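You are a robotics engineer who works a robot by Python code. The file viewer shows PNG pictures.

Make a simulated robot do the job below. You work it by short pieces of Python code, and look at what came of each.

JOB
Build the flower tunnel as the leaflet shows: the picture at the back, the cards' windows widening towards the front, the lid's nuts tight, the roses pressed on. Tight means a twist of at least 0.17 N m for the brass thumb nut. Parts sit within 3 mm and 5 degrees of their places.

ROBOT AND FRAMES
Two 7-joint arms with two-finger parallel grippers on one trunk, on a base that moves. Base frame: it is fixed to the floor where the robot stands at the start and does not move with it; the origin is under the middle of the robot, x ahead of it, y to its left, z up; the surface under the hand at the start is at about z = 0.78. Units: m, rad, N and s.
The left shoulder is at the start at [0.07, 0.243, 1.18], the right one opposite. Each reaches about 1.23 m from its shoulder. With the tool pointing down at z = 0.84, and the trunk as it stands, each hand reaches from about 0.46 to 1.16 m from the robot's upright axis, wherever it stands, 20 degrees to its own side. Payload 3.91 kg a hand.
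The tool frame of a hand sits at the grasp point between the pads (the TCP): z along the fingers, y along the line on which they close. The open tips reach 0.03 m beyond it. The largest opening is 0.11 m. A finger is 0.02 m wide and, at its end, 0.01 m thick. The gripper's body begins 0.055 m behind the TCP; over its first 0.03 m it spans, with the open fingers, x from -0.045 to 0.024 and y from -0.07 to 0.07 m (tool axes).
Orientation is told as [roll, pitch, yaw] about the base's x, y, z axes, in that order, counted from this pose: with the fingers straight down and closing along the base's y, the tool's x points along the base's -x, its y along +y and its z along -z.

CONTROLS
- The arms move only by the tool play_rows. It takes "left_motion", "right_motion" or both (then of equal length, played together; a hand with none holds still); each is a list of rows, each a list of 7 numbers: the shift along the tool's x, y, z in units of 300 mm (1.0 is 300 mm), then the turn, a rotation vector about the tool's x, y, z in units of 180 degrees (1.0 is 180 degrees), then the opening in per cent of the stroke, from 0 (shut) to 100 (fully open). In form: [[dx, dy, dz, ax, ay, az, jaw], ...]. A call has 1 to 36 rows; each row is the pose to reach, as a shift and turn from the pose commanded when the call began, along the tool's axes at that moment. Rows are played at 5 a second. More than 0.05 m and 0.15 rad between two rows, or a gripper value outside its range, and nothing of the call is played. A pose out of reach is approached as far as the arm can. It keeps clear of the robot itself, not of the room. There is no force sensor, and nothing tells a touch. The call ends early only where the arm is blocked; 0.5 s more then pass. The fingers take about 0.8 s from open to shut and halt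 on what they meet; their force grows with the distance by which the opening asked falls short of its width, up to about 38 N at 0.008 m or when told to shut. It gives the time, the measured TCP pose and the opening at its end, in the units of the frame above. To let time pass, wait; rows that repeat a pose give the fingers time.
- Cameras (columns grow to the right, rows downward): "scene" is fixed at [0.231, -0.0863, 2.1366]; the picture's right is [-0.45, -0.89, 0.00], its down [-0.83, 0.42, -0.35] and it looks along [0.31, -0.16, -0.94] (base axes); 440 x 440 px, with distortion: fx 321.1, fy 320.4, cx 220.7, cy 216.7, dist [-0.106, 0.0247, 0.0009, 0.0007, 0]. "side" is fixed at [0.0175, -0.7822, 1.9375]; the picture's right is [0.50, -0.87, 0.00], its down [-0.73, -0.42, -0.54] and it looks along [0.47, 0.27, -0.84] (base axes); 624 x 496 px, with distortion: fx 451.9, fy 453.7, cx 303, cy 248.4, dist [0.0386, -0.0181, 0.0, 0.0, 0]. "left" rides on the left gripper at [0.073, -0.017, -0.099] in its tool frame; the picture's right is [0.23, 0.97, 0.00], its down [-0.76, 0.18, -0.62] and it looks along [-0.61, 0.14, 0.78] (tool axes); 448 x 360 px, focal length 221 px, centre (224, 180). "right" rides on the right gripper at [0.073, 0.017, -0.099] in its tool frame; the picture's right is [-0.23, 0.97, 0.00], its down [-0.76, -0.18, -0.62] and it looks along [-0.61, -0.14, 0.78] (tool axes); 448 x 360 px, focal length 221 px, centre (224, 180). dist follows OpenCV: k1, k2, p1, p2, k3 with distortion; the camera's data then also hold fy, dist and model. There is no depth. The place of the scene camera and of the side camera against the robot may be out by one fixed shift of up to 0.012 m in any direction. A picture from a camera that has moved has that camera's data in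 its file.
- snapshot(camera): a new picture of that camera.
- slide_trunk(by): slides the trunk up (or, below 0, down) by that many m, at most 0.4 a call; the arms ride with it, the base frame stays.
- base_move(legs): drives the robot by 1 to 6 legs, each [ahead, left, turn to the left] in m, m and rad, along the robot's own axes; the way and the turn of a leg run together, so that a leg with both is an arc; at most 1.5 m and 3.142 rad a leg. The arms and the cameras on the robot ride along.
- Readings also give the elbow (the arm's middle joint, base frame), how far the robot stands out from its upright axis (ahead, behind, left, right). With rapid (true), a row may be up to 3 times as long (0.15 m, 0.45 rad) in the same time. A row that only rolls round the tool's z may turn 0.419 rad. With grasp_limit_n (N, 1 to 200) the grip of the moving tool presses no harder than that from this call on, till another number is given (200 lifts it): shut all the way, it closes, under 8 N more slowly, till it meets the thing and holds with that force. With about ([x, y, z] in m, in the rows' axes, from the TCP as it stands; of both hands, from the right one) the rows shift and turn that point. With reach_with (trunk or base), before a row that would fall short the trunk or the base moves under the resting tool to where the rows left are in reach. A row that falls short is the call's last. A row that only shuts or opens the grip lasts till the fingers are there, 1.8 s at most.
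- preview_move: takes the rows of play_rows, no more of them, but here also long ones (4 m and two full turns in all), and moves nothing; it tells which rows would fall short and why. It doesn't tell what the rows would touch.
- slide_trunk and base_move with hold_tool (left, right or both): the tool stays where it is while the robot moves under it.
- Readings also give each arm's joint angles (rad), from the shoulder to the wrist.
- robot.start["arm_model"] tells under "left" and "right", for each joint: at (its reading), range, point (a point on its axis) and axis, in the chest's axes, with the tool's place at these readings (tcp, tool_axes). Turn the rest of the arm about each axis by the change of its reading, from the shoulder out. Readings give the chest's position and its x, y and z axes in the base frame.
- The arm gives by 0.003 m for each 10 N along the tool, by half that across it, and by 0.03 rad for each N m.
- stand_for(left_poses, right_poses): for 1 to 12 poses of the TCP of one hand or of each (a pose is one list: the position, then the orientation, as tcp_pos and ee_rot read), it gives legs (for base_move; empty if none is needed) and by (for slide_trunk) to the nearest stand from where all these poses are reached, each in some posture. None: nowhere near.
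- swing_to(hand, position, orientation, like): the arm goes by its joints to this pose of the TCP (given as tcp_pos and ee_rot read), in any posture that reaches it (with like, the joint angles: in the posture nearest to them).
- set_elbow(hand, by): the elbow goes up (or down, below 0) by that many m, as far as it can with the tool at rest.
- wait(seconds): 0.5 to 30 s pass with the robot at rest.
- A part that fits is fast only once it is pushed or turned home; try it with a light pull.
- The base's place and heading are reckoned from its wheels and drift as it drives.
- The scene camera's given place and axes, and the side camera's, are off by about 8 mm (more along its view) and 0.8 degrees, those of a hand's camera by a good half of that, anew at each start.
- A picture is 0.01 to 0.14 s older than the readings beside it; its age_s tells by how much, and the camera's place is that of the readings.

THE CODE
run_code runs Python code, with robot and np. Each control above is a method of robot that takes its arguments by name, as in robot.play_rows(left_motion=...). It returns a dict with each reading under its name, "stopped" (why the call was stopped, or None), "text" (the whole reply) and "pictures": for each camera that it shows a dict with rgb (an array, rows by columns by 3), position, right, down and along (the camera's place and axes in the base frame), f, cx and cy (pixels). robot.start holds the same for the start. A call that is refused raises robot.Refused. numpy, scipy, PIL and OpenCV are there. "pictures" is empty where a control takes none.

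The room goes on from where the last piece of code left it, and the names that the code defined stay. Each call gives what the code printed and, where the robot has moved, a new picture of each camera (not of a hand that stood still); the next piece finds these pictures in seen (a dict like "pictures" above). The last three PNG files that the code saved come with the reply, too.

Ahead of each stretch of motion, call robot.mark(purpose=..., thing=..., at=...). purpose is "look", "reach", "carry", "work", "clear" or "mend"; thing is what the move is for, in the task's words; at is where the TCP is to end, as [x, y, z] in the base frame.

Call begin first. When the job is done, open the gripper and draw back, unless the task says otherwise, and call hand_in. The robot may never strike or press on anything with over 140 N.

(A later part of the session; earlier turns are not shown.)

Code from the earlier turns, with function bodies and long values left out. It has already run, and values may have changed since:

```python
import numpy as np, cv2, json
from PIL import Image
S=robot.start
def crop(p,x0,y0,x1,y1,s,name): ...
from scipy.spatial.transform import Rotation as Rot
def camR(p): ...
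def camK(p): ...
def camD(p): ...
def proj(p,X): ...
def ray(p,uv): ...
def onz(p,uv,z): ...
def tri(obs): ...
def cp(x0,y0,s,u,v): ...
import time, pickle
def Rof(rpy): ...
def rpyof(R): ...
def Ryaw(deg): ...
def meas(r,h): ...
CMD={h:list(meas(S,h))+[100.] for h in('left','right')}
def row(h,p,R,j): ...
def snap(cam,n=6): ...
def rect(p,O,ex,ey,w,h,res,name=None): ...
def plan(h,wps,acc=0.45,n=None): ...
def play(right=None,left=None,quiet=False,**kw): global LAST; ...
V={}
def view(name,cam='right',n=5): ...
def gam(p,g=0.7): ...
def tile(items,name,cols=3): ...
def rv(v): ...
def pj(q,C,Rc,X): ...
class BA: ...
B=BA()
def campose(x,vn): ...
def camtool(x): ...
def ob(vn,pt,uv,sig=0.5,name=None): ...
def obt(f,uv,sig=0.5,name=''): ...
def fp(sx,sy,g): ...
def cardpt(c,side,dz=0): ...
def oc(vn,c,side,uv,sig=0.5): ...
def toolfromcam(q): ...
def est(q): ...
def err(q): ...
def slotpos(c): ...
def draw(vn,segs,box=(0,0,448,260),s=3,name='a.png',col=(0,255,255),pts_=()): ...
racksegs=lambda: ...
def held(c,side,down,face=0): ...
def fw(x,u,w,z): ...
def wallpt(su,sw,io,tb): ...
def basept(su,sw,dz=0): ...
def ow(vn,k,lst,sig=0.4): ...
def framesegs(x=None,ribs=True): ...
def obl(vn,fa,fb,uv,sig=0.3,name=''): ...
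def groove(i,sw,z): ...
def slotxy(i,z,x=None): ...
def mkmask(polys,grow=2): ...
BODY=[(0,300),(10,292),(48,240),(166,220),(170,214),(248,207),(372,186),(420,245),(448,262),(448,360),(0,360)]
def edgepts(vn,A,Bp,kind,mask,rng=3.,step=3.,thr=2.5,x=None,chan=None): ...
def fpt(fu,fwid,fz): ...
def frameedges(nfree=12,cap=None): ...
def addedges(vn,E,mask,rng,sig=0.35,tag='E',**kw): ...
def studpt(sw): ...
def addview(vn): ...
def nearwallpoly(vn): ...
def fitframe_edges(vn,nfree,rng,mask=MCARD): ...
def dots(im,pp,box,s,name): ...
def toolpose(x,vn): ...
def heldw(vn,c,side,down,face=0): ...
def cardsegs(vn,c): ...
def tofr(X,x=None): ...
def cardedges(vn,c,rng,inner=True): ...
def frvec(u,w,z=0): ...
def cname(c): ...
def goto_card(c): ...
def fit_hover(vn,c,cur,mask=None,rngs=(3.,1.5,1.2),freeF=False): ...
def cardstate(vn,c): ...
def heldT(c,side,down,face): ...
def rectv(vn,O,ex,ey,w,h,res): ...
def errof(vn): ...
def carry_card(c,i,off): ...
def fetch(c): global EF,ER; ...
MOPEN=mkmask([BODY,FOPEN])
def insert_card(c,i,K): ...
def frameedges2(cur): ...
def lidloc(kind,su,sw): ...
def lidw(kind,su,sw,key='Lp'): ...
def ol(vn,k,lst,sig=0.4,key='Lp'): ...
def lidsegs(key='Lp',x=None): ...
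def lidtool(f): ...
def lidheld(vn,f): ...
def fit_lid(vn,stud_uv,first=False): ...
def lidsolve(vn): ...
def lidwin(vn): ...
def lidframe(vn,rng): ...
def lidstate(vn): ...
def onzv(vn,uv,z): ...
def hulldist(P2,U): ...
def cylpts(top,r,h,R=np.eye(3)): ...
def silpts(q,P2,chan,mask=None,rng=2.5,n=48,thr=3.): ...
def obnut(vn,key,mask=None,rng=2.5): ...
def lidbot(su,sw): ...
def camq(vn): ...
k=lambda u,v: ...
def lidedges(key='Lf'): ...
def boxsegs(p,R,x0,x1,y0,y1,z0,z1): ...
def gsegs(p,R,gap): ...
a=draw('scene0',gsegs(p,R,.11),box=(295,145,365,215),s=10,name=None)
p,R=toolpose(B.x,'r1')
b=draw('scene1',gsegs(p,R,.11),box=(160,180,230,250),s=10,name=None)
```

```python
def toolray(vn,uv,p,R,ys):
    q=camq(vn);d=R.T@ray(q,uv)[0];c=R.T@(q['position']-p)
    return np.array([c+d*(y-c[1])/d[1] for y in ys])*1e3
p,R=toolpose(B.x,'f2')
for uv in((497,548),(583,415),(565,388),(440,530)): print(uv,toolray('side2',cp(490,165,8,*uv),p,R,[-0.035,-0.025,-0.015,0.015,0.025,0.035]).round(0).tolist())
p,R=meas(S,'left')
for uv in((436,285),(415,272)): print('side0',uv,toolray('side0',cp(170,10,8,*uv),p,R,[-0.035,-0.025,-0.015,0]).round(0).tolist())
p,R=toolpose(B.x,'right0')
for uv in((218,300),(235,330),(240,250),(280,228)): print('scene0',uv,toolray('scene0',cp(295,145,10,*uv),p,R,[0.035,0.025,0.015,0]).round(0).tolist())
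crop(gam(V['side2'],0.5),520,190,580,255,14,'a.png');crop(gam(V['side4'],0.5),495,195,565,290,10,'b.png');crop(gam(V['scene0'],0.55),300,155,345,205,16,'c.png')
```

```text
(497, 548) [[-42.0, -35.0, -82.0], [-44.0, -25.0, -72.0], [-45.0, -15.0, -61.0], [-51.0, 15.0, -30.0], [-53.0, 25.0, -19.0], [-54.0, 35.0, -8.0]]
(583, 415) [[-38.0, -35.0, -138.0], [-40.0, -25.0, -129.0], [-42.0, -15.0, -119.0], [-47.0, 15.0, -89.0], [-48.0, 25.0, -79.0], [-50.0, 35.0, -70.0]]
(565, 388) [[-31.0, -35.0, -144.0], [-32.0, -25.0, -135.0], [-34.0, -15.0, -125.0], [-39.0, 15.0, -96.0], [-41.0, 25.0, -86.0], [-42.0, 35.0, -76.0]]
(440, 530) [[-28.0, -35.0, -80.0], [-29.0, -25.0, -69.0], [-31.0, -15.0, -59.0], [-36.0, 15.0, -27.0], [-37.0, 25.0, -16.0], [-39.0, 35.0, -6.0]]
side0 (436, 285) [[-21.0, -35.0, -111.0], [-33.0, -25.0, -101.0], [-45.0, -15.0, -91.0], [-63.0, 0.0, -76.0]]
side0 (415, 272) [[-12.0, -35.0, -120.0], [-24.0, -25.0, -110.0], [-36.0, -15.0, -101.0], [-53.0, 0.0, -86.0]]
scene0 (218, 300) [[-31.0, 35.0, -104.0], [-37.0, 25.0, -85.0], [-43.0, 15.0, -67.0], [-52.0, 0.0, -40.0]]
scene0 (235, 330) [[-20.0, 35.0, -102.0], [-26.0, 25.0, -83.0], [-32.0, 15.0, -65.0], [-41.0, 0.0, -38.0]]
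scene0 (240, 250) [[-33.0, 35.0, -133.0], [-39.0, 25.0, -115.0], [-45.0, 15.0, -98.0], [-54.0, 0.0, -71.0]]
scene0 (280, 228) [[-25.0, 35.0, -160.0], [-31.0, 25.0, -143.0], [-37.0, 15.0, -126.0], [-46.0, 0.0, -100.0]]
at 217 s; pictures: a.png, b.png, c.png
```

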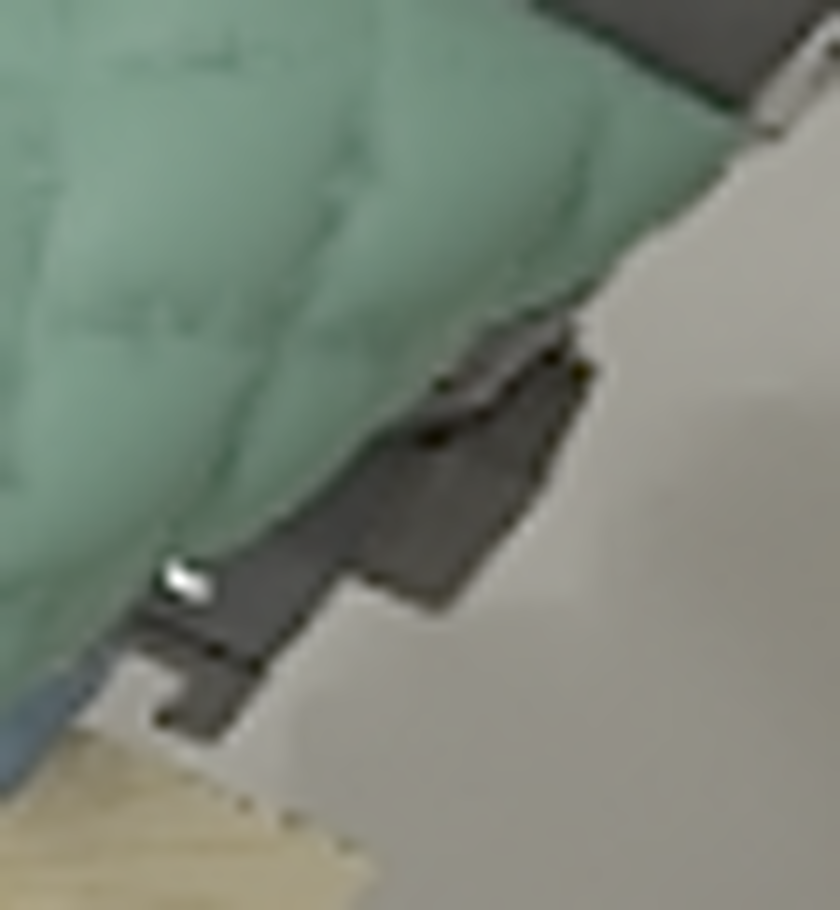

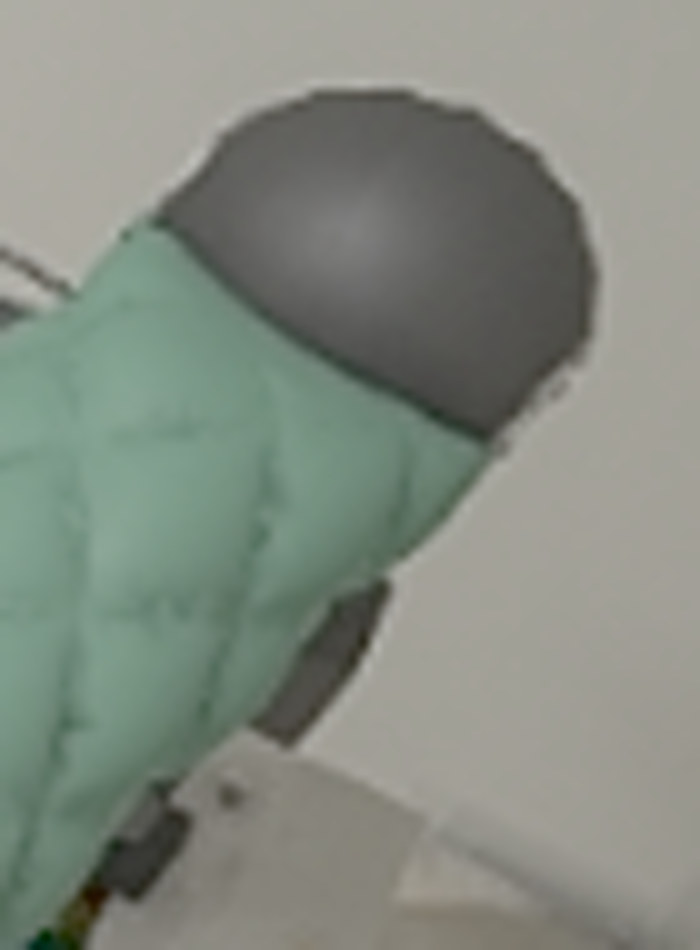

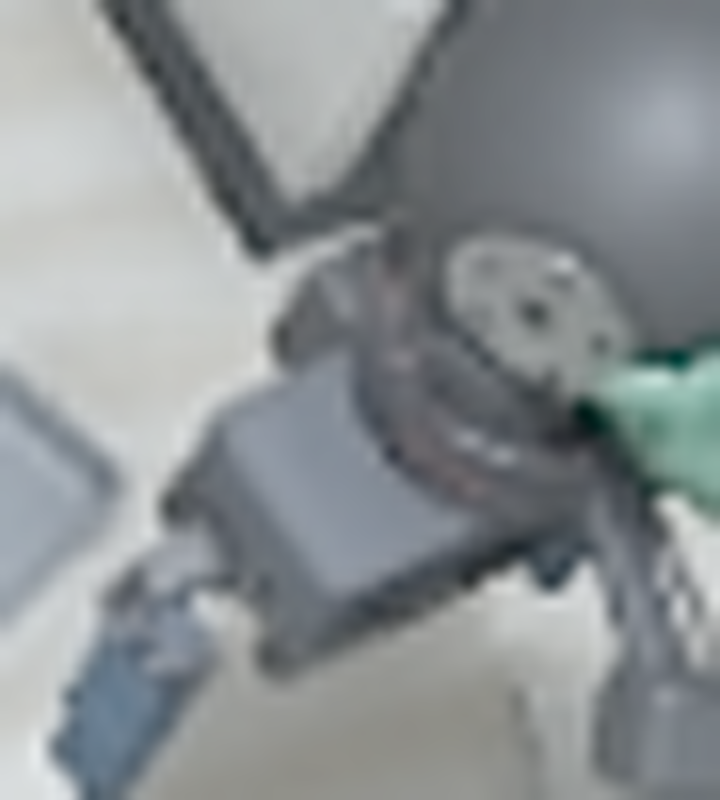

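```python
NY=-23.
g=np.r_[B.x['nutR'][:2],0.812]
robot.mark(purpose='reach',thing='brass thumb nut',at=list(map(float,g)))
e=np.array([-0.003,0.001,0.002]);p0=CMD['right'][0];t=g-e+frvec(-0.005,0,0.058)
s=plan('right',[dict(p=p0+[0,0,0.052],r=0.012,v=0.12),dict(p=t+[-0.004,0,0.115],yaw=NY-14,r=0.03,v=0.235),dict(p=t+[0,0,0.04],yaw=NY,v=0.16),dict(p=t,v=0.1)])
for x in s: print(tofr(x[0]).round(3),np.degrees(rpyof(x[1])[2]).round(0),end=' | ')
pv=robot.preview_move(right_motion=[row('right',*x) for x in s])['text'];print(pv)
assert 'every row' in pv
r=play(right=s)
q=view('n1',n=6);addview('n1');print(est(q)[0],tofr(est(q)[0]))
draw('n1',framesegs(ribs=False),box=(40,0,400,230),s=3,pts_=[B.x['nutR']]);
```

```text
[0.002 0.004 0.044] -94.0 | [0.002 0.004 0.066] -94.0 | [-0.002  0.005  0.083] -93.0 | [-0.013  0.008  0.085] -87.0 | [-0.029  0.013  0.084] -79.0 | [-0.046  0.018  0.083] -72.0 | [-0.062  0.022  0.083] -64.0 | [-0.078  0.027  0.082] -56.0 | [-0.094  0.031  0.081] -49.0 | [-0.107  0.035  0.077] -41.0 | [-0.115  0.038  0.067] -35.0 | [-0.117  0.039  0.042] -30.0 | [-0.115  0.039  0.014] -25.0 | [-0.115  0.039 -0.006] -23.0 | [-0.115  0.039 -0.025] -23.0 | [-0.115  0.039 -0.035] -23.0 | every row is in reach
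right rows 16 t 220.6 pos [ 0.6448 -0.8894  0.8699] err mm [-1.6  2.1  1.9] roterr deg [ 0.02  0.05 -0.03] gap 0.0394 q [1.166, 1.464, -1.337, 1.314, -1.567, 1.393, -2.896] elbow [0.1595, -0.7766, 1.1511] chest [0.0048, -0.0004, 1.1796]
[ 0.6449 -0.8887  0.8705] [-0.1166  0.0414 -0.0324]
at 221 s; pictures: scene, right, side, a.png
```

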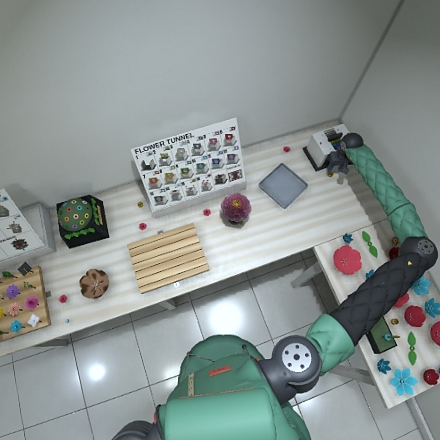

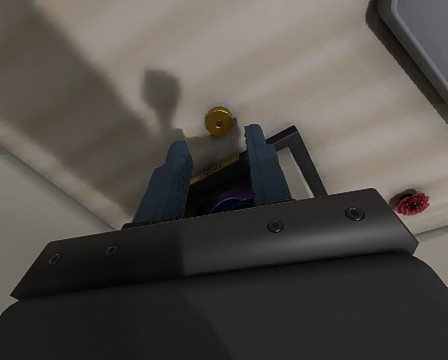

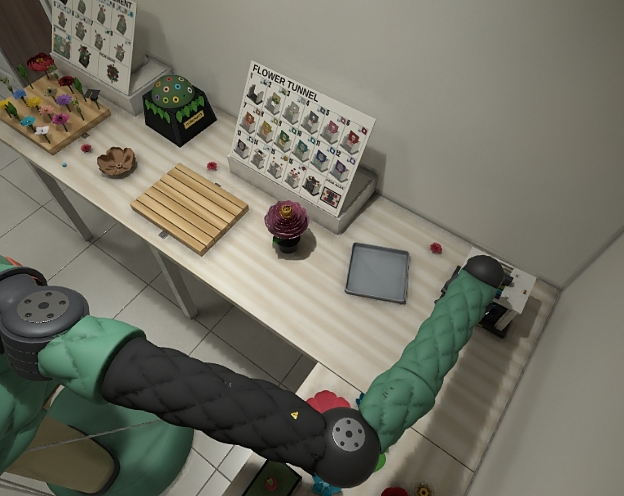

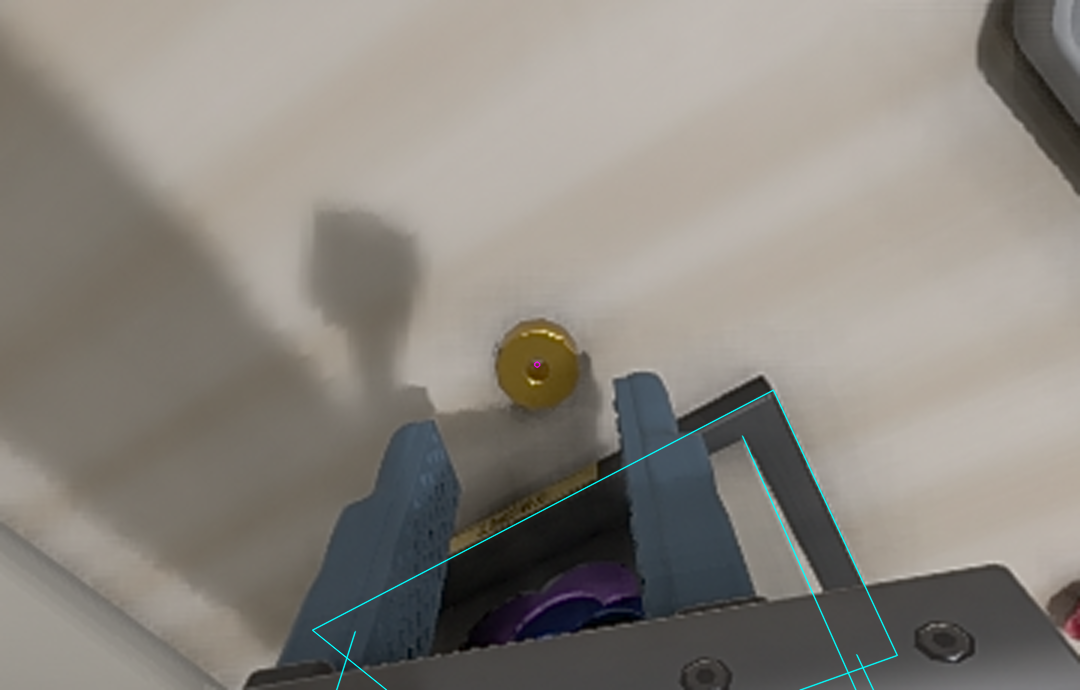

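```python
k=lambda u,v:cp(40,0,3,u,v)
ob('n1','nutR',k(537.5,370),0.4);ob('n1',basept(-1,1),k(774,392),0.6,name='bc');ob('n1',basept(-1,1,0),k(774,392),0.6,name='bc2');ob('n1',wallpt(-1,1,'o','b'),k(744,438),0.6,name='wb')
B.obs=[o for o in B.obs if o[0]!='n1:bc2']
ob('n1',lambda x:np.r_[basept(-1,1)(x)[:2],x['ztab'][0]],k(763,375),0.6,name='bb')
ob('n1','rose_frame',(411,203),1.5)
for it in range(2):
    obnut('n1','nutR');B.solve(free=['nutR','nutD','n_n1','ztab'],obs=[o for o in B.obs if 'nutR' in o[0] or o[0].startswith('n1:')])
B.show('nutR','nutD','n_n1','ztab')
p,R=toolpose(B.x,'n1');print(p,R.T@(B.x['nutR']-p)*1e3)
g=np.r_[B.x['nutR'][:2],0.812];d=g-p;p0=CMD['right'][0];print(d)
r=play(right=plan('right',[dict(p=p0+[d[0]*0.3,d[1]*0.5,d[2]*0.6],v=0.08,r=0.01),dict(p=p0+d+[0,0,0.0005],v=0.04)]))
q=view('n2',n=6);addview('n2');print(est(q)[0],g)
draw('n2',framesegs(ribs=False),box=(140,90,300,220),s=7,pts_=[B.x['nutR']]);
```

```text
it 3 rms 0.32 n 387
it 3 rms 0.33 n 402
nutR [ 0.64916 -0.89079  0.79082] +- [0.00019 0.00008 0.00053]
nutD [0.01162 0.00439] +- [0.00009 0.00064]
n_n1 [ 0.00071  0.00064 -0.00059  0.00019  0.00018 -0.00183] +- [0.00185 0.0018  0.00185 0.00048 0.00041 0.0006 ]
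ztab [0.77993] +- [0.00129]
[ 0.6451 -0.8881  0.869 ] [-4.9267 -1.1023 78.1735]
[ 0.004  -0.0027 -0.057 ]
right rows 6 t 222.3 pos [ 0.6499 -0.8935  0.8137] err mm [-0.6  0.8  2.2] roterr deg [ 0.02  0.05 -0.03] gap 0.0394 q [1.175, 1.426, -1.447, 1.257, -1.539, 1.295, -2.916] elbow [0.1806, -0.7713, 1.1415] chest [0.0048, 0.0001, 1.1806]
[ 0.6494 -0.8929  0.8139] [ 0.6492 -0.8908  0.812 ]
at 222 s; pictures: scene, right, side, a.png
```

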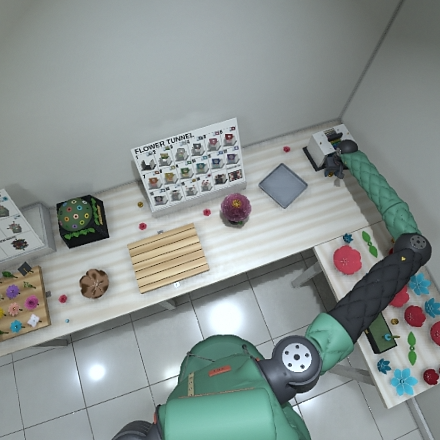

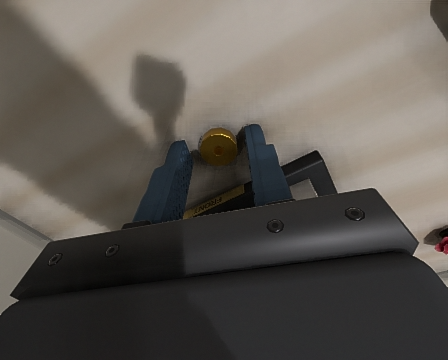

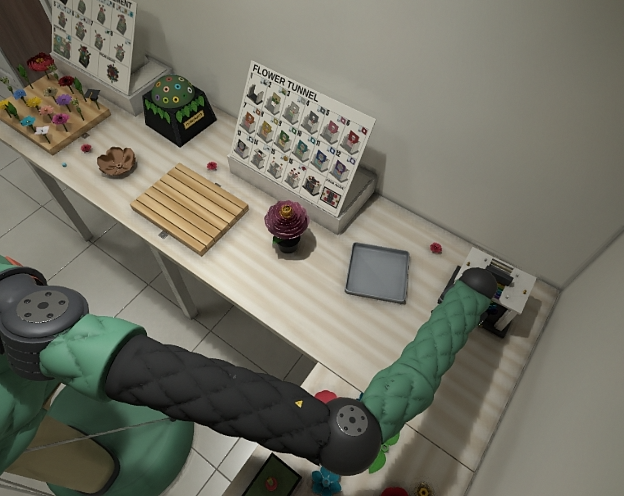

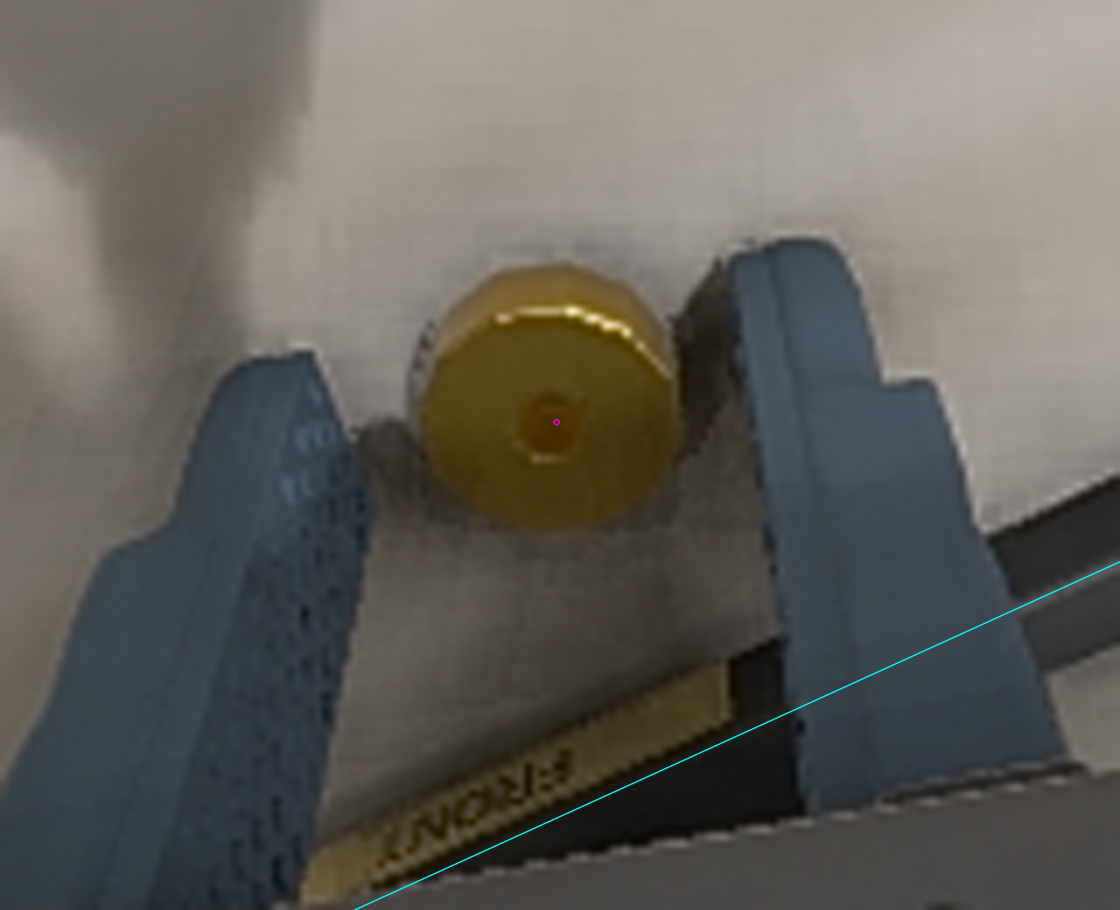

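```python
B.x['nutD'][:]=[0.0114,0.0098];B.pr['nutD']=(np.array([0.0114,0.0098]),np.array([0.0003,0.0003]))
ob('n2','nutR',cp(140,90,7,550,426),0.4)
for it in range(2):
    U=obnut('n2','nutR',rng=2.);B.solve(free=['n_n2'],obs=[o for o in B.obs if o[0].startswith('n2:')])
B.show('n_n2');p,R=toolpose(B.x,'n2');rel=R.T@(B.x['nutR']-p);print(p,rel*1e3)
def ptool(uv,z):
    c,Rct=camtool(B.x);d=np.array([(uv[0]-224)/221.3,(uv[1]-180)/221.3,1])@Rct;return c+d*(z-c[2])/d[2]
for z in(0.021,0.023,0.025): print(ptool(cp(140,90,7,550,426),z)*1e3)
box=(180,110,260,180);im=draw('n2',[(a,b) for a,b in zip(cylpts(B.x['nutR'],*B.x['nutD'])[:-1],cylpts(B.x['nutR'],*B.x['nutD'])[1:])],box=box,s=12,name=None);dots(im,U,box,12,'a.png')
```

```text
it 3 rms 0.67 n 42
it 3 rms 0.76 n 48
n_n2 [ 0.00052  0.0002   0.00017  0.00099 -0.00016 -0.00258] +- [0.00192 0.00191 0.00198 0.00036 0.00034 0.00057]
[ 0.6501 -0.8926  0.8115] [ 1.4876  1.237  20.6522]
[ 1.552   1.2502 21.    ]
[ 0.3956  0.9034 23.    ]
[-0.7608  0.5566 25.    ]
at 222 s; pictures: a.png
```

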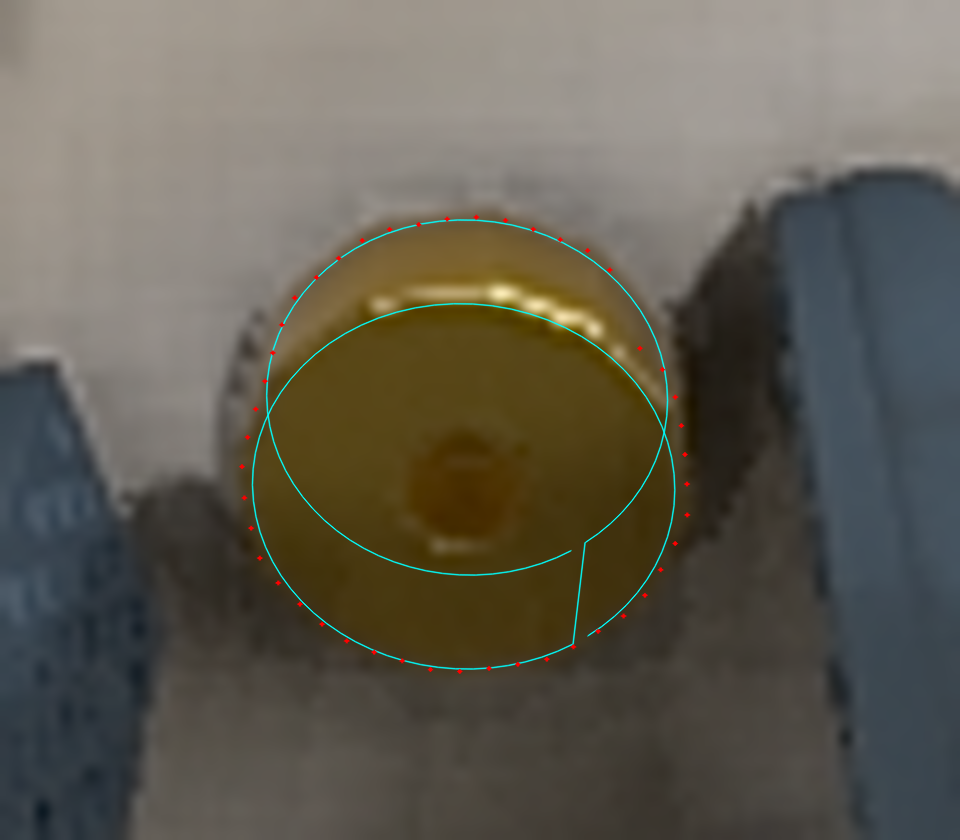

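```python
st=studpt(1)(B.x)
robot.mark(purpose='carry',thing='brass thumb nut',at=[float(st[0]),float(st[1]),0.953])
p0,R0_,_=CMD['right'];keep=CMD['right'];CMD['right']=[p0,R0_,0.]
t=np.r_[st[:2],0.98]-np.array([-0.002,0.0015,0.002])
s=plan('right',[dict(p=p0+[0,0,0.008],v=0.05),dict(p=p0+frvec(-0.004,0,0.06),v=0.15),dict(p=p0+frvec(0,0,0.185),r=0.035,v=0.2),dict(p=t+[0,0,0.014],r=0.014,v=0.16),dict(p=t,v=0.06)])
CMD['right']=keep
for x in s: print(tofr(x[0]).round(3),end=' | ')
pv=robot.preview_move(right_motion=[row('right',*x) for x in s])['text'];print(pv)
assert 'every row' in pv
r=play(right=[(p0,R0_,0.)]+s)
q=view('n3',n=8);addview('n3');print(est(q)[0],st)
draw('n3',lidsegs('Lf'),box=(60,40,340,230),s=5,pts_=[st]);crop(gam(q),160,80,280,190,9,'b.png')
```

```text
[-0.111  0.036 -0.084] | [-0.112  0.036 -0.068] | [-0.114  0.036 -0.041] | [-0.114  0.036 -0.009] | [-0.113  0.036  0.028] | [-0.111  0.036  0.065] | [-0.094  0.042  0.09 ] | [-0.066  0.051  0.092] | [-0.038  0.06   0.091] | [-0.011  0.068  0.09 ] | [0.001 0.072 0.083] | [0.002 0.073 0.075] | every row is in reach
right rows 13 t 226.0 pos [ 0.763  -0.8659  0.9796] err mm [-2.6  0.3  1.6] roterr deg [ 0.02  0.05 -0.03] gap 0.0237 q [1.379, 1.251, -1.299, 1.093, -1.662, 1.618, -2.909] elbow [0.2728, -0.7463, 1.1521] chest [0.0068, 0.0011, 1.1818]
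[ 0.7633 -0.8656  0.9801] [ 0.7636 -0.8647  0.9204]
at 226 s; pictures: scene, right, side, a.png, b.png
```

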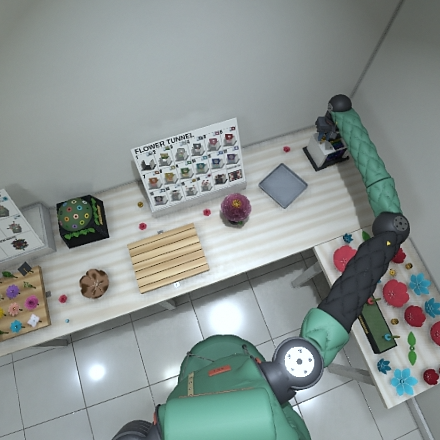

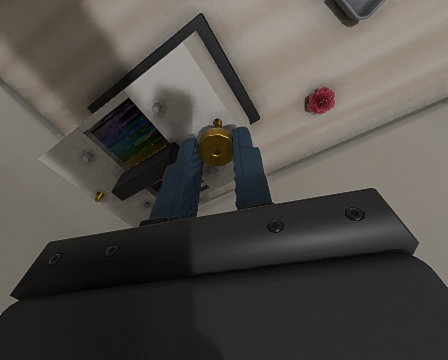

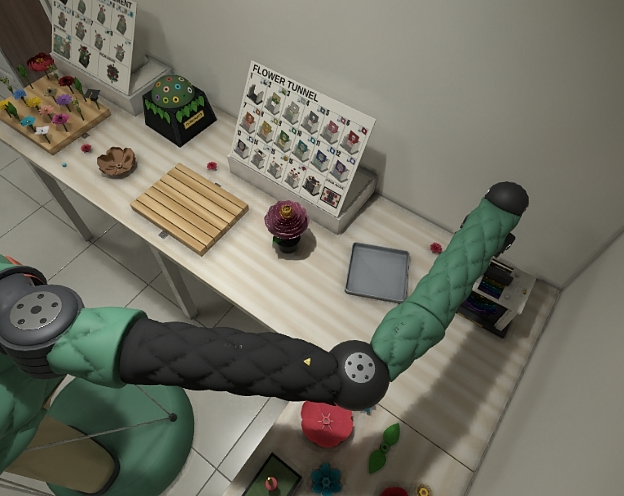

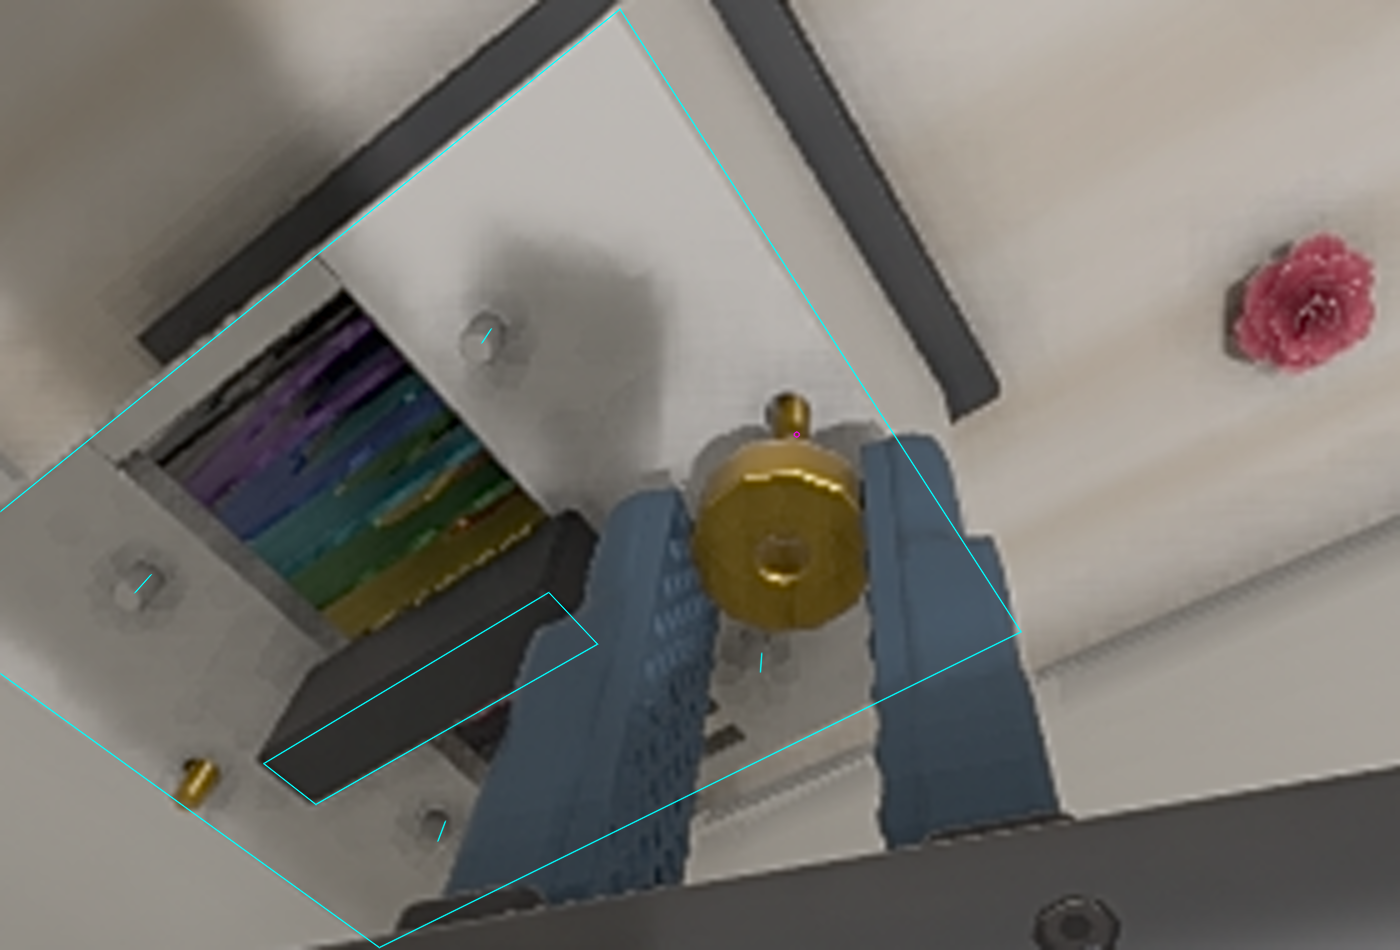

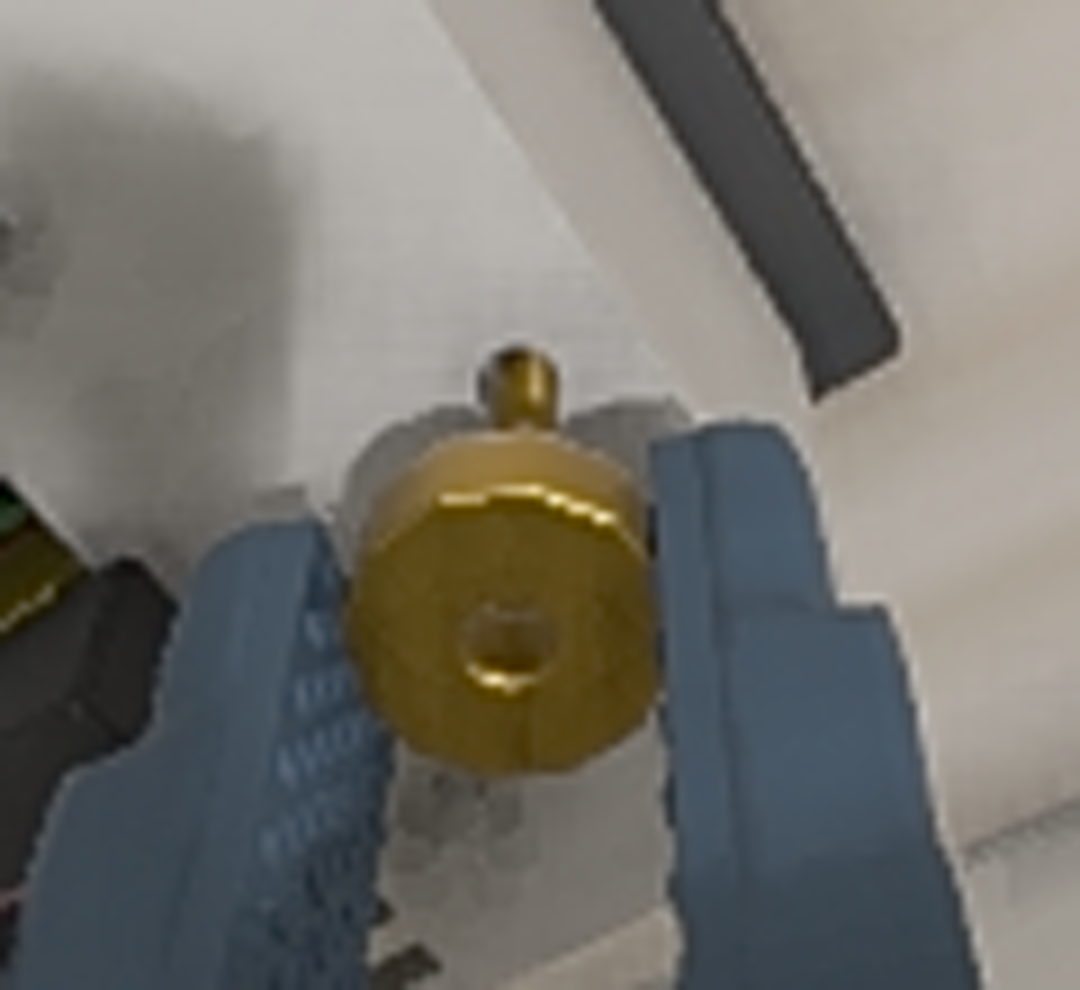

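```python
q=V['n3']
tile([(gam(q),217,122,12,16),(gam(q),99,196,12,16),(gam(q),157,107,12,16),(gam(q),87,157,12,16),(gam(q),200,17,12,16),(gam(q),90,108,12,16),(gam(q),256,118,12,16),(gam(q),114,194,12,16),(gam(q),216,150,12,16)],'a.png')
```

```text
at 226 s; pictures: a.png
```

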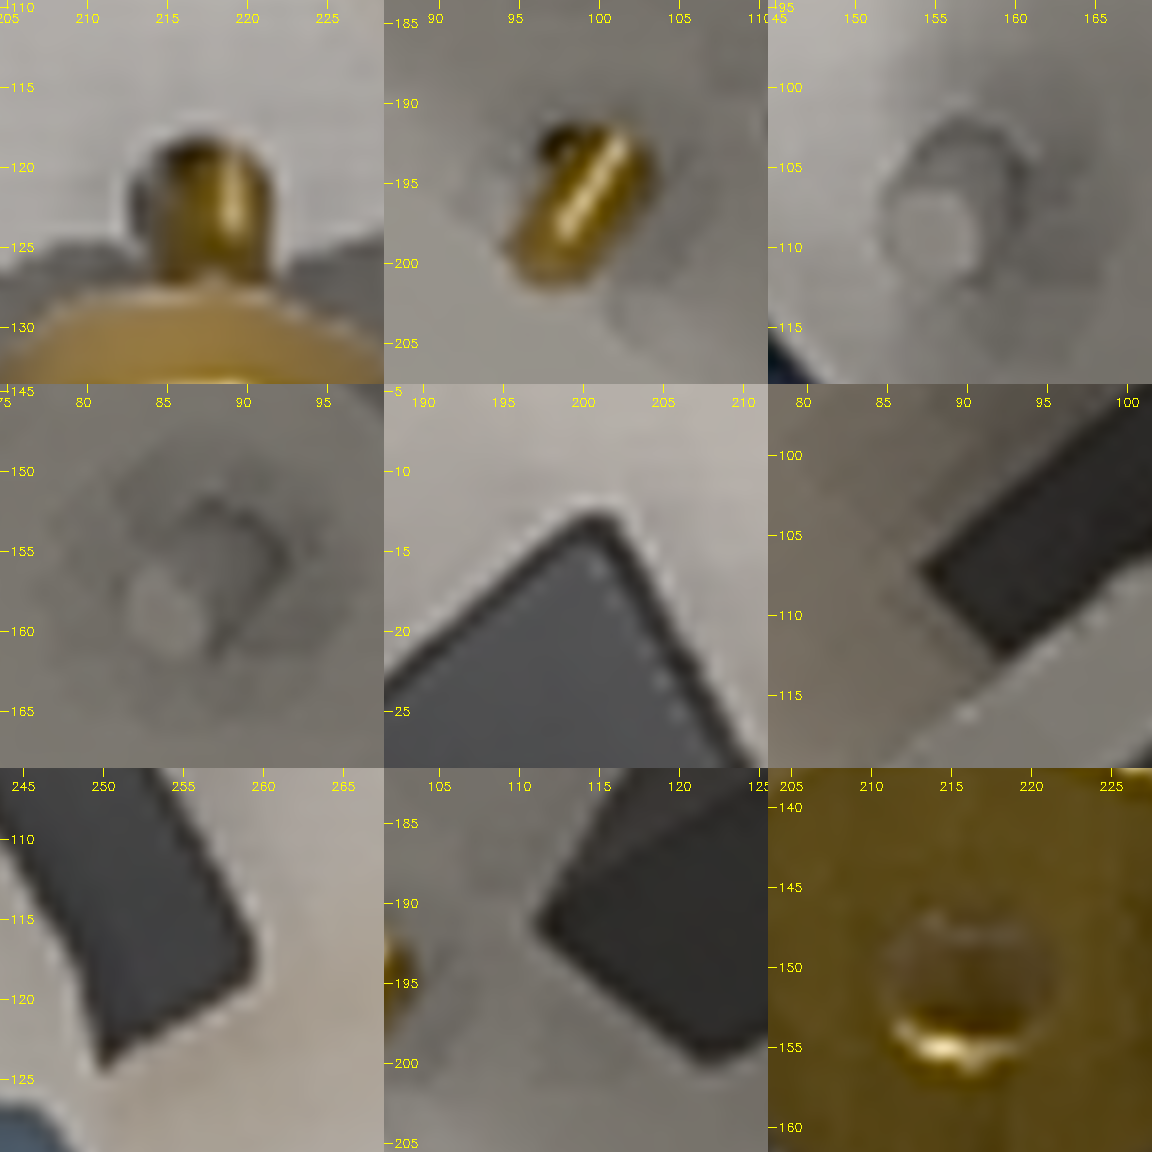

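```python
I=lambda u,v:np.array([u,v],float)
def studbase(sw): return lambda x:np.r_[studpt(sw)(x)[:2],x['Lf'][3]]
def basebot(su,sw): return lambda x:np.r_[basept(su,sw)(x)[:2],x['ztab'][0]]
ob('n3',studbase(1),(217.6,121.6),0.4,name='sb1');obl('n3',studbase(1),studpt(1),[(217.8,126.)],0.2,name='sax')
ob('n3',studpt(-1),(96.8,199.5),0.5,name='st2');ob('n3',studbase(-1),(101,193.7),0.5,name='sb2')
for a,uv,sg in[(('pt',-1,1),(154.8,109.2),.3),(('pb',-1,1),(157,105.7),.5),(('pt',-1,-1),(85,159),.4),(('pb',-1,-1),(89.3,155),.5),(('ht',-1,-1),(110.8,191.4),.5),(('ht',1,-1),(121.7,200.3),.5),(('hole',0,1),(217.0,122.0),.5)]: ob('n3',lidw(*a,key='Lf'),uv,sg,name='lid'+str(a))
for f,uv,n in[(basept(-1,1),(200.2,14.7),'b1'),(basebot(-1,1),(200.8,12.2),'b2'),(basebot(-1,-1),(87,107.2),'b3'),(basept(1,1),(259.3,119),'b4')]: ob('n3',f,uv,0.5,name=n)
B.par('Nh',[0,0,0.0235],[0.002,0.00015,0.001]);obt(lambda x:x['Nh'],(216.1,151.0),0.3,name='Nh')
B.obs=[o for o in B.obs if not(o[0].startswith('n2:') or ':sil' in o[0])]
FN=[(150,222),(163,166),(180,160),(183,138),(197,136),(215,126),(232,128),(249,125),(252,146),(260,147),(272,204),(272,215),(148,230)]
MNUT=mkmask([BODY,FN])
B.solve(free=['n_n3','Nh'],obs=[o for o in B.obs if o[0].startswith(('n3:','tool:Nh'))])
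pp=addedges('n3',lidedges()[0:1]+lidedges()[2:],MNUT,1.5,tag='El',thr=3)
t=time.time();B.solve(free=[n for n in B.x if not n.startswith(('h_','c_')) and n not in('n_n2','nutD')]);print(time.time()-t)
B.show('m_right','F','stud','Lf','Ld','Nh','ztab','n_n3','nutR','rose_frame')
p,R=toolpose(B.x,'n3');st=studpt(1)(B.x);nb=p+R@(B.x['Nh']+[0,0,0.01]);print('nut bottom - stud top',(nb-st)*1e3,'tilt',np.degrees(rpyof(R)))
box=(30,10,280,230);dots(draw('n3',lidsegs('Lf')+[(studbase(s_)(B.x),studpt(s_)(B.x)) for s_ in(1,-1)],box=box,s=5,name=None),pp,box,5,'a.png')
```

```text
it 5 rms 1.93 n 31
  big n3:sb1 [0.3 2.6]
  big n3:b1 [-0.5 -4.1]
  big n3:b3 [ 6.3 -4.5]
it 14 rms 0.37 n 4198
  big tool:Lf [0.5 2.8]
  big h_black_v:lid('c', -1, -1) [-2.7 -1.4]
  big n1:bb [1.7 2.5]
  big n3:b1 [-0.2 -4.1]
  big n3:b3 [ 3.1 -2. ]
63.42807626724243
m_right [ 0.00223  0.00695 -0.00691  0.00543  0.00133 -0.00398] +- [0.00089 0.00074 0.00087 0.00014 0.00027 0.00045]
F [ 0.7583  -0.93852 -0.07301] +- [0.00021 0.00027 0.00106]
stud [0.07384 0.92004] +- [0.00021 0.00077]
Lf [ 0.75777 -0.93892 -0.07232  0.91112] +- [0.00025 0.00028 0.00183 0.00066]
Ld [0.05967 0.08572 0.07393 0.00588 0.03279 0.02748 0.0369  0.04189 0.00757] +- [0.00016 0.0002  0.00019 0.00012 0.00015 0.00027 0.00013 0.00015 0.00028]
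Nh [ 0.00054 -0.00012  0.02259] +- [0.00056 0.00013 0.00082]
ztab [0.78488] +- [0.00135]
n_n3 [0.00231 0.00002 0.00065 0.00021 0.0006  0.00023] +- [0.00147 0.00153 0.00135 0.00041 0.00037 0.00055]
nutR [ 0.64934 -0.89078  0.79251] +- [0.00045 0.00042 0.00102]
rose_frame [ 0.86205 -0.77276  0.78949] +- [0.00305 0.00116 0.00283]
nut bottom - stud top [-0.4726  0.5198 27.9004] tilt [  0.2394   0.1785 -23.0766]
at 226 s; pictures: a.png
```

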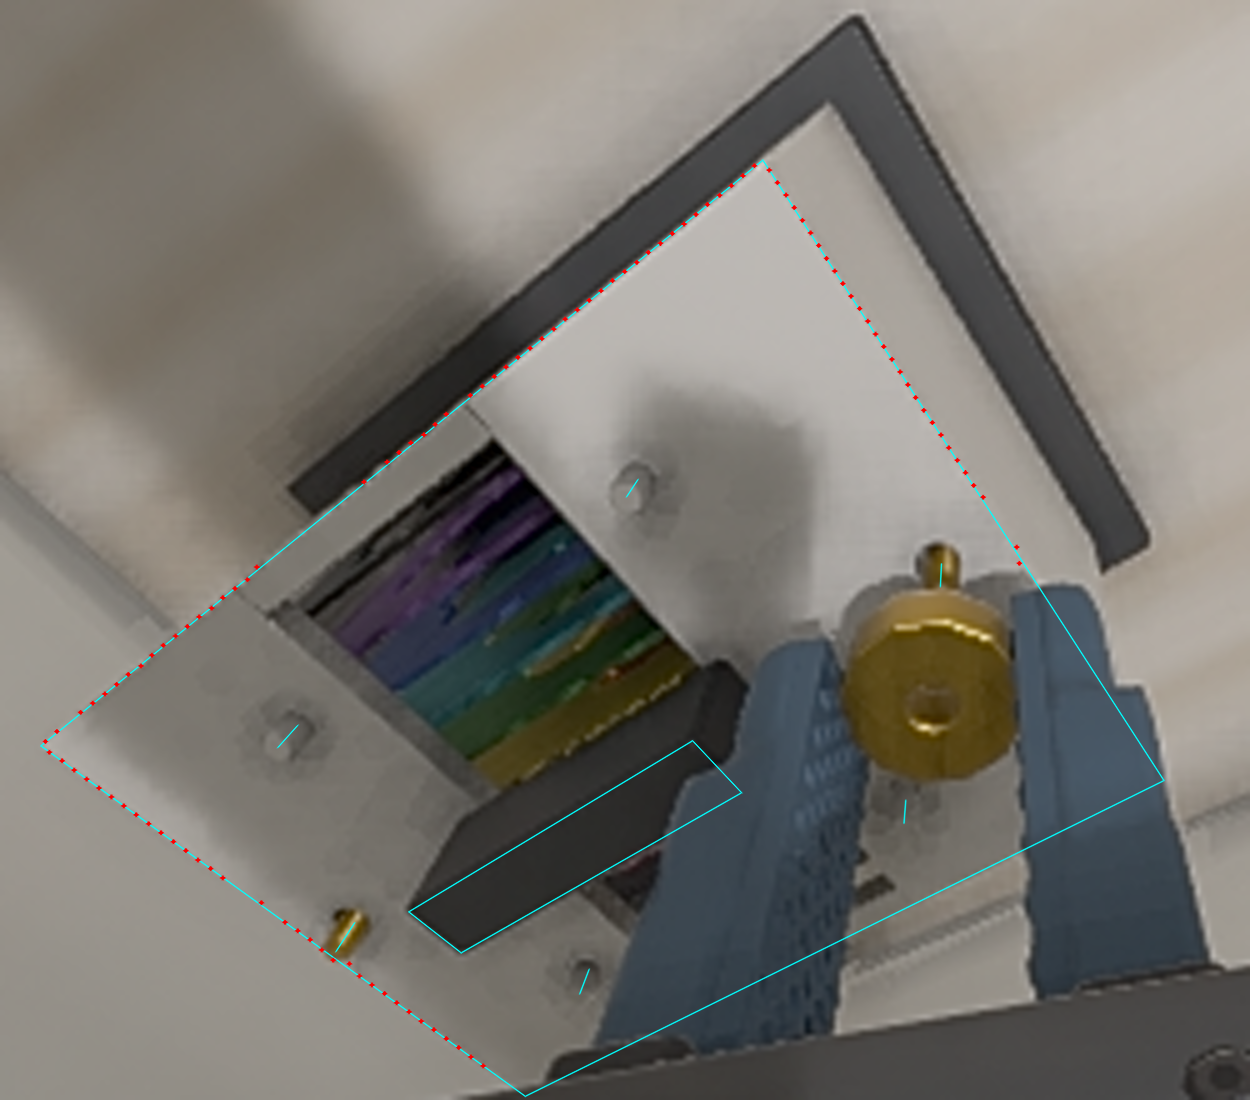

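```python
B.obs=[o for o in B.obs if o[0] not in('n1:bb','n3:b1','n3:b2','n3:b3','n3:b4')];B.x['ztab'][0]=0.7795
def lidedges2(vn):
    x=B.x;C,Rc=campose(x,vn);E=lidedges()
    for n,a,b in[('h1',('ht',-1,1),('ht',-1,-1)),('h2',('ht',1,1),('ht',1,-1)),('h3',('ht',-1,1),('ht',1,1)),('h4',('ht',-1,-1),('ht',1,-1))]:
        fa,fb=lidw(*a,key='Lf'),lidw(*b,key='Lf');m=0.5*(fa(x)+fb(x));o=m-np.r_[x['Lf'][:2],m[2]]
        if (C-m)@o<0: E.append((n,fa,fb,'s'))
    return E
def fit_lidview(vn,mask,rngs=(4.,2.,1.3),extra=(),show=True,free=()):
    addview(vn)
    for rng in rngs:
        pp=addedges(vn,lidedges2(vn),mask,rng,tag='El',thr=3)
        B.solve(free=['n_'+vn]+list(free),obs=[o for o in B.obs if o[0].startswith(vn+':')],verbose=False)
    al=np.concatenate(list(B.res.values()));print(vn,'pts',len(al),'rms',np.sqrt((al**2).mean()).round(2),'n',B.x['n_'+vn]*1e3,'sd',B.sd['n_'+vn]*1e3)
    if show:
        box=(0,0,448,250);dots(draw(vn,lidsegs('Lf')+[(studbase(s_)(B.x),studpt(s_)(B.x)) for s_ in(1,-1)],box=box,s=3,name=None),pp,box,3,'a.png')
    return toolpose(B.x,vn)
p0=CMD['right'][0]+[0.0005,-0.0005,0]
r=play(right=plan('right',[dict(p=p0+[0,0,-0.0245],v=0.04)]))
view('n4',n=6);p,R=fit_lidview('n4',MNUT);nb=p+R@(B.x['Nh']+[0,0,0.01]);print('nut bottom - stud top',(nb-st)*1e3,'tilt',np.degrees(rpyof(R)))
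```

```text
right rows 4 t 227.2 pos [ 0.764  -0.8655  0.9559] err mm [-2.1  1.2  2.4] roterr deg [ 0.02  0.05 -0.03] gap 0.0237 q [1.347, 1.248, -1.302, 1.086, -1.656, 1.583, -2.911] elbow [0.273, -0.7424, 1.1446] chest [0.0071, 0.0011, 1.1818]
n4 pts 146 rms 0.23 n [-1.0346 -0.5892  0.0605  0.8713  0.1246 -0.6336] sd [1.597  1.8087 1.4297 0.3113 0.2364 0.3355]
nut bottom - stud top [0.7026 0.4066 2.3462] tilt [  0.0891   0.1177 -23.0473]
at 227 s; pictures: scene, right, side, a.png
```

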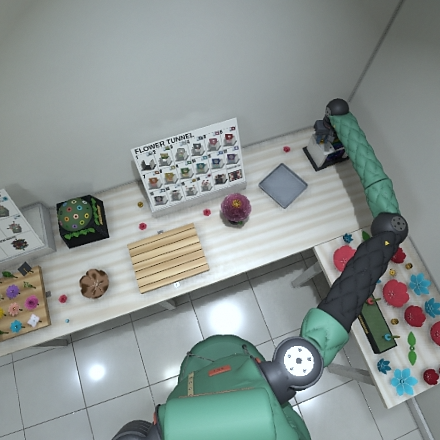

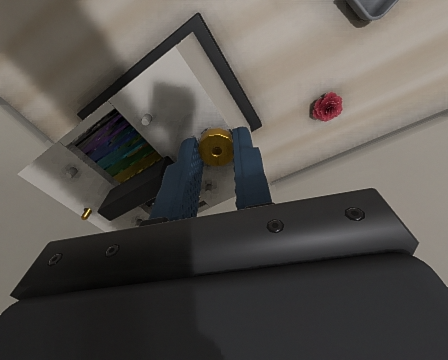

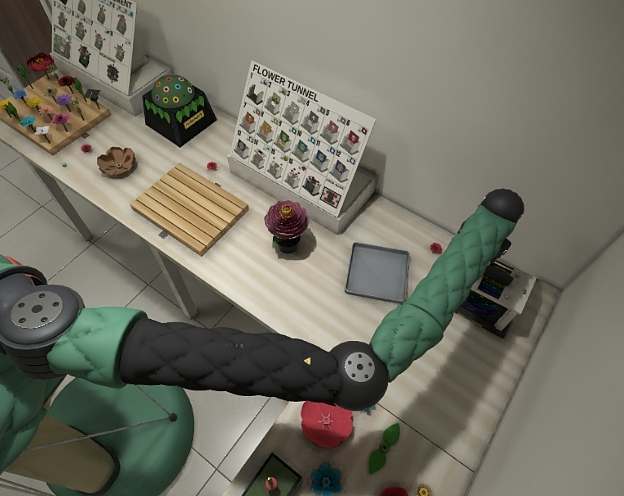

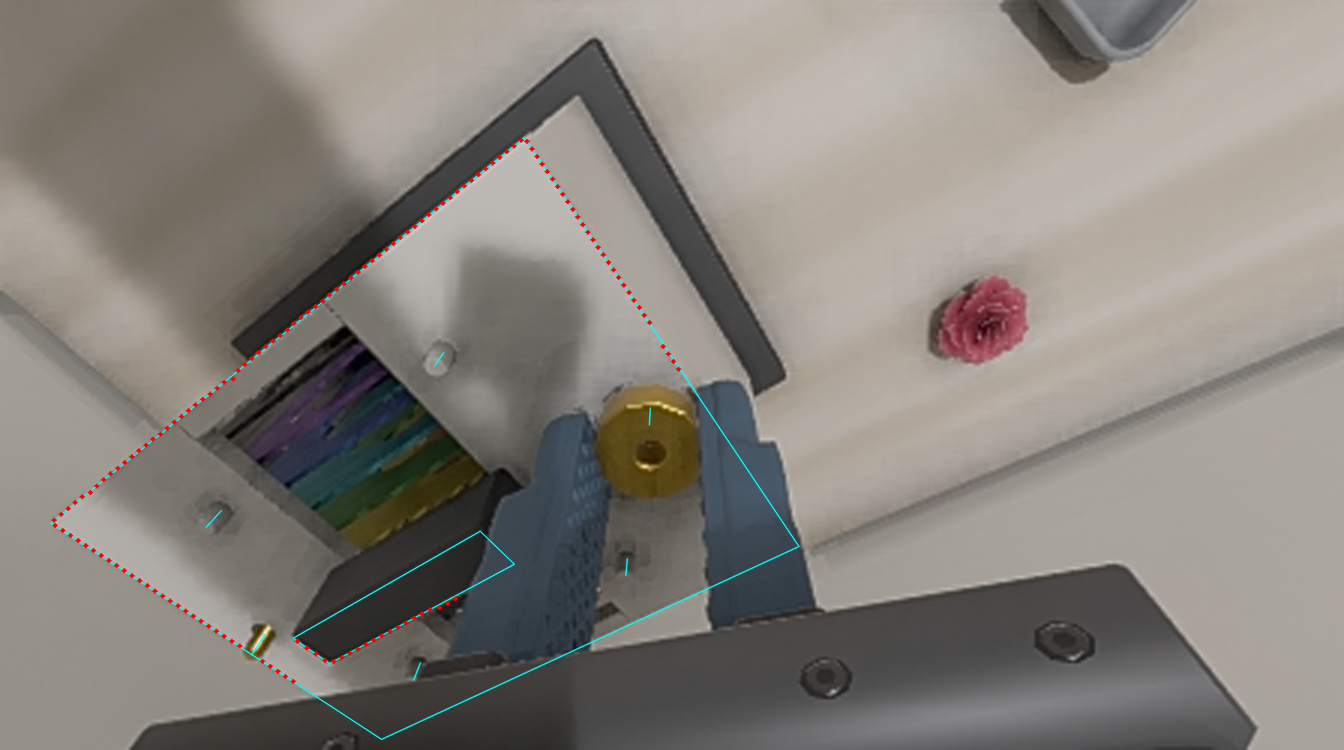

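```python
def nutstate(vn,sw,mask=MNUT,key='Nh',show=True):
    p,R=fit_lidview(vn,mask,show=show);st=studpt(sw)(B.x);nb=p+R@(B.x[key]+[0,0,0.01])
    print('nut bottom - stud top',((nb-st)*1e3).round(2),'rpy',np.degrees(rpyof(R)).round(2),'true-cmd',((p-V[vn]['cmd'][0])*1e3).round(2),'yaw lag',np.degrees(Rot.from_matrix(R@V[vn]['cmd'][1].T).as_rotvec()).round(2));return nb-st
print(errof('n4')*1e3)
p0=CMD['right'][0]+[-0.0006,-0.0004,0]
r=play(right=plan('right',[dict(p=p0+[0,0,-0.001],v=0.01),dict(p=p0+[0,0,-0.0065],v=0.012)]))
view('n5',n=6);d=nutstate('n5',1)
tile([(gam(V[v]),216,148,26,10) for v in('n4','n5')],'b.png',cols=2)
```

```text
[-1.1086  2.0744  1.4821]
right rows 3 t 228.1 pos [ 0.7634 -0.866   0.9501] err mm [-2.1  1.1  3.1] roterr deg [ 0.02  0.05 -0.03] gap 0.0237 q [1.339, 1.248, -1.304, 1.086, -1.655, 1.574, -2.911] elbow [0.2694, -0.7442, 1.147] chest [0.0071, 0.0013, 1.1817]
n5 pts 147 rms 0.25 n [-0.664  -1.3966 -0.8726  1.7858 -0.7623 -1.0709] sd [1.5837 1.809  1.4192 0.3016 0.2242 0.3282]
nut bottom - stud top [ 0.65 -0.18 -3.23] rpy [  0.04   0.1  -23.12] true-cmd [-0.56  1.92  2.4 ] yaw lag [ 0.07  0.07 -0.12]
at 228 s; pictures: scene, right, side, a.png, b.png
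```

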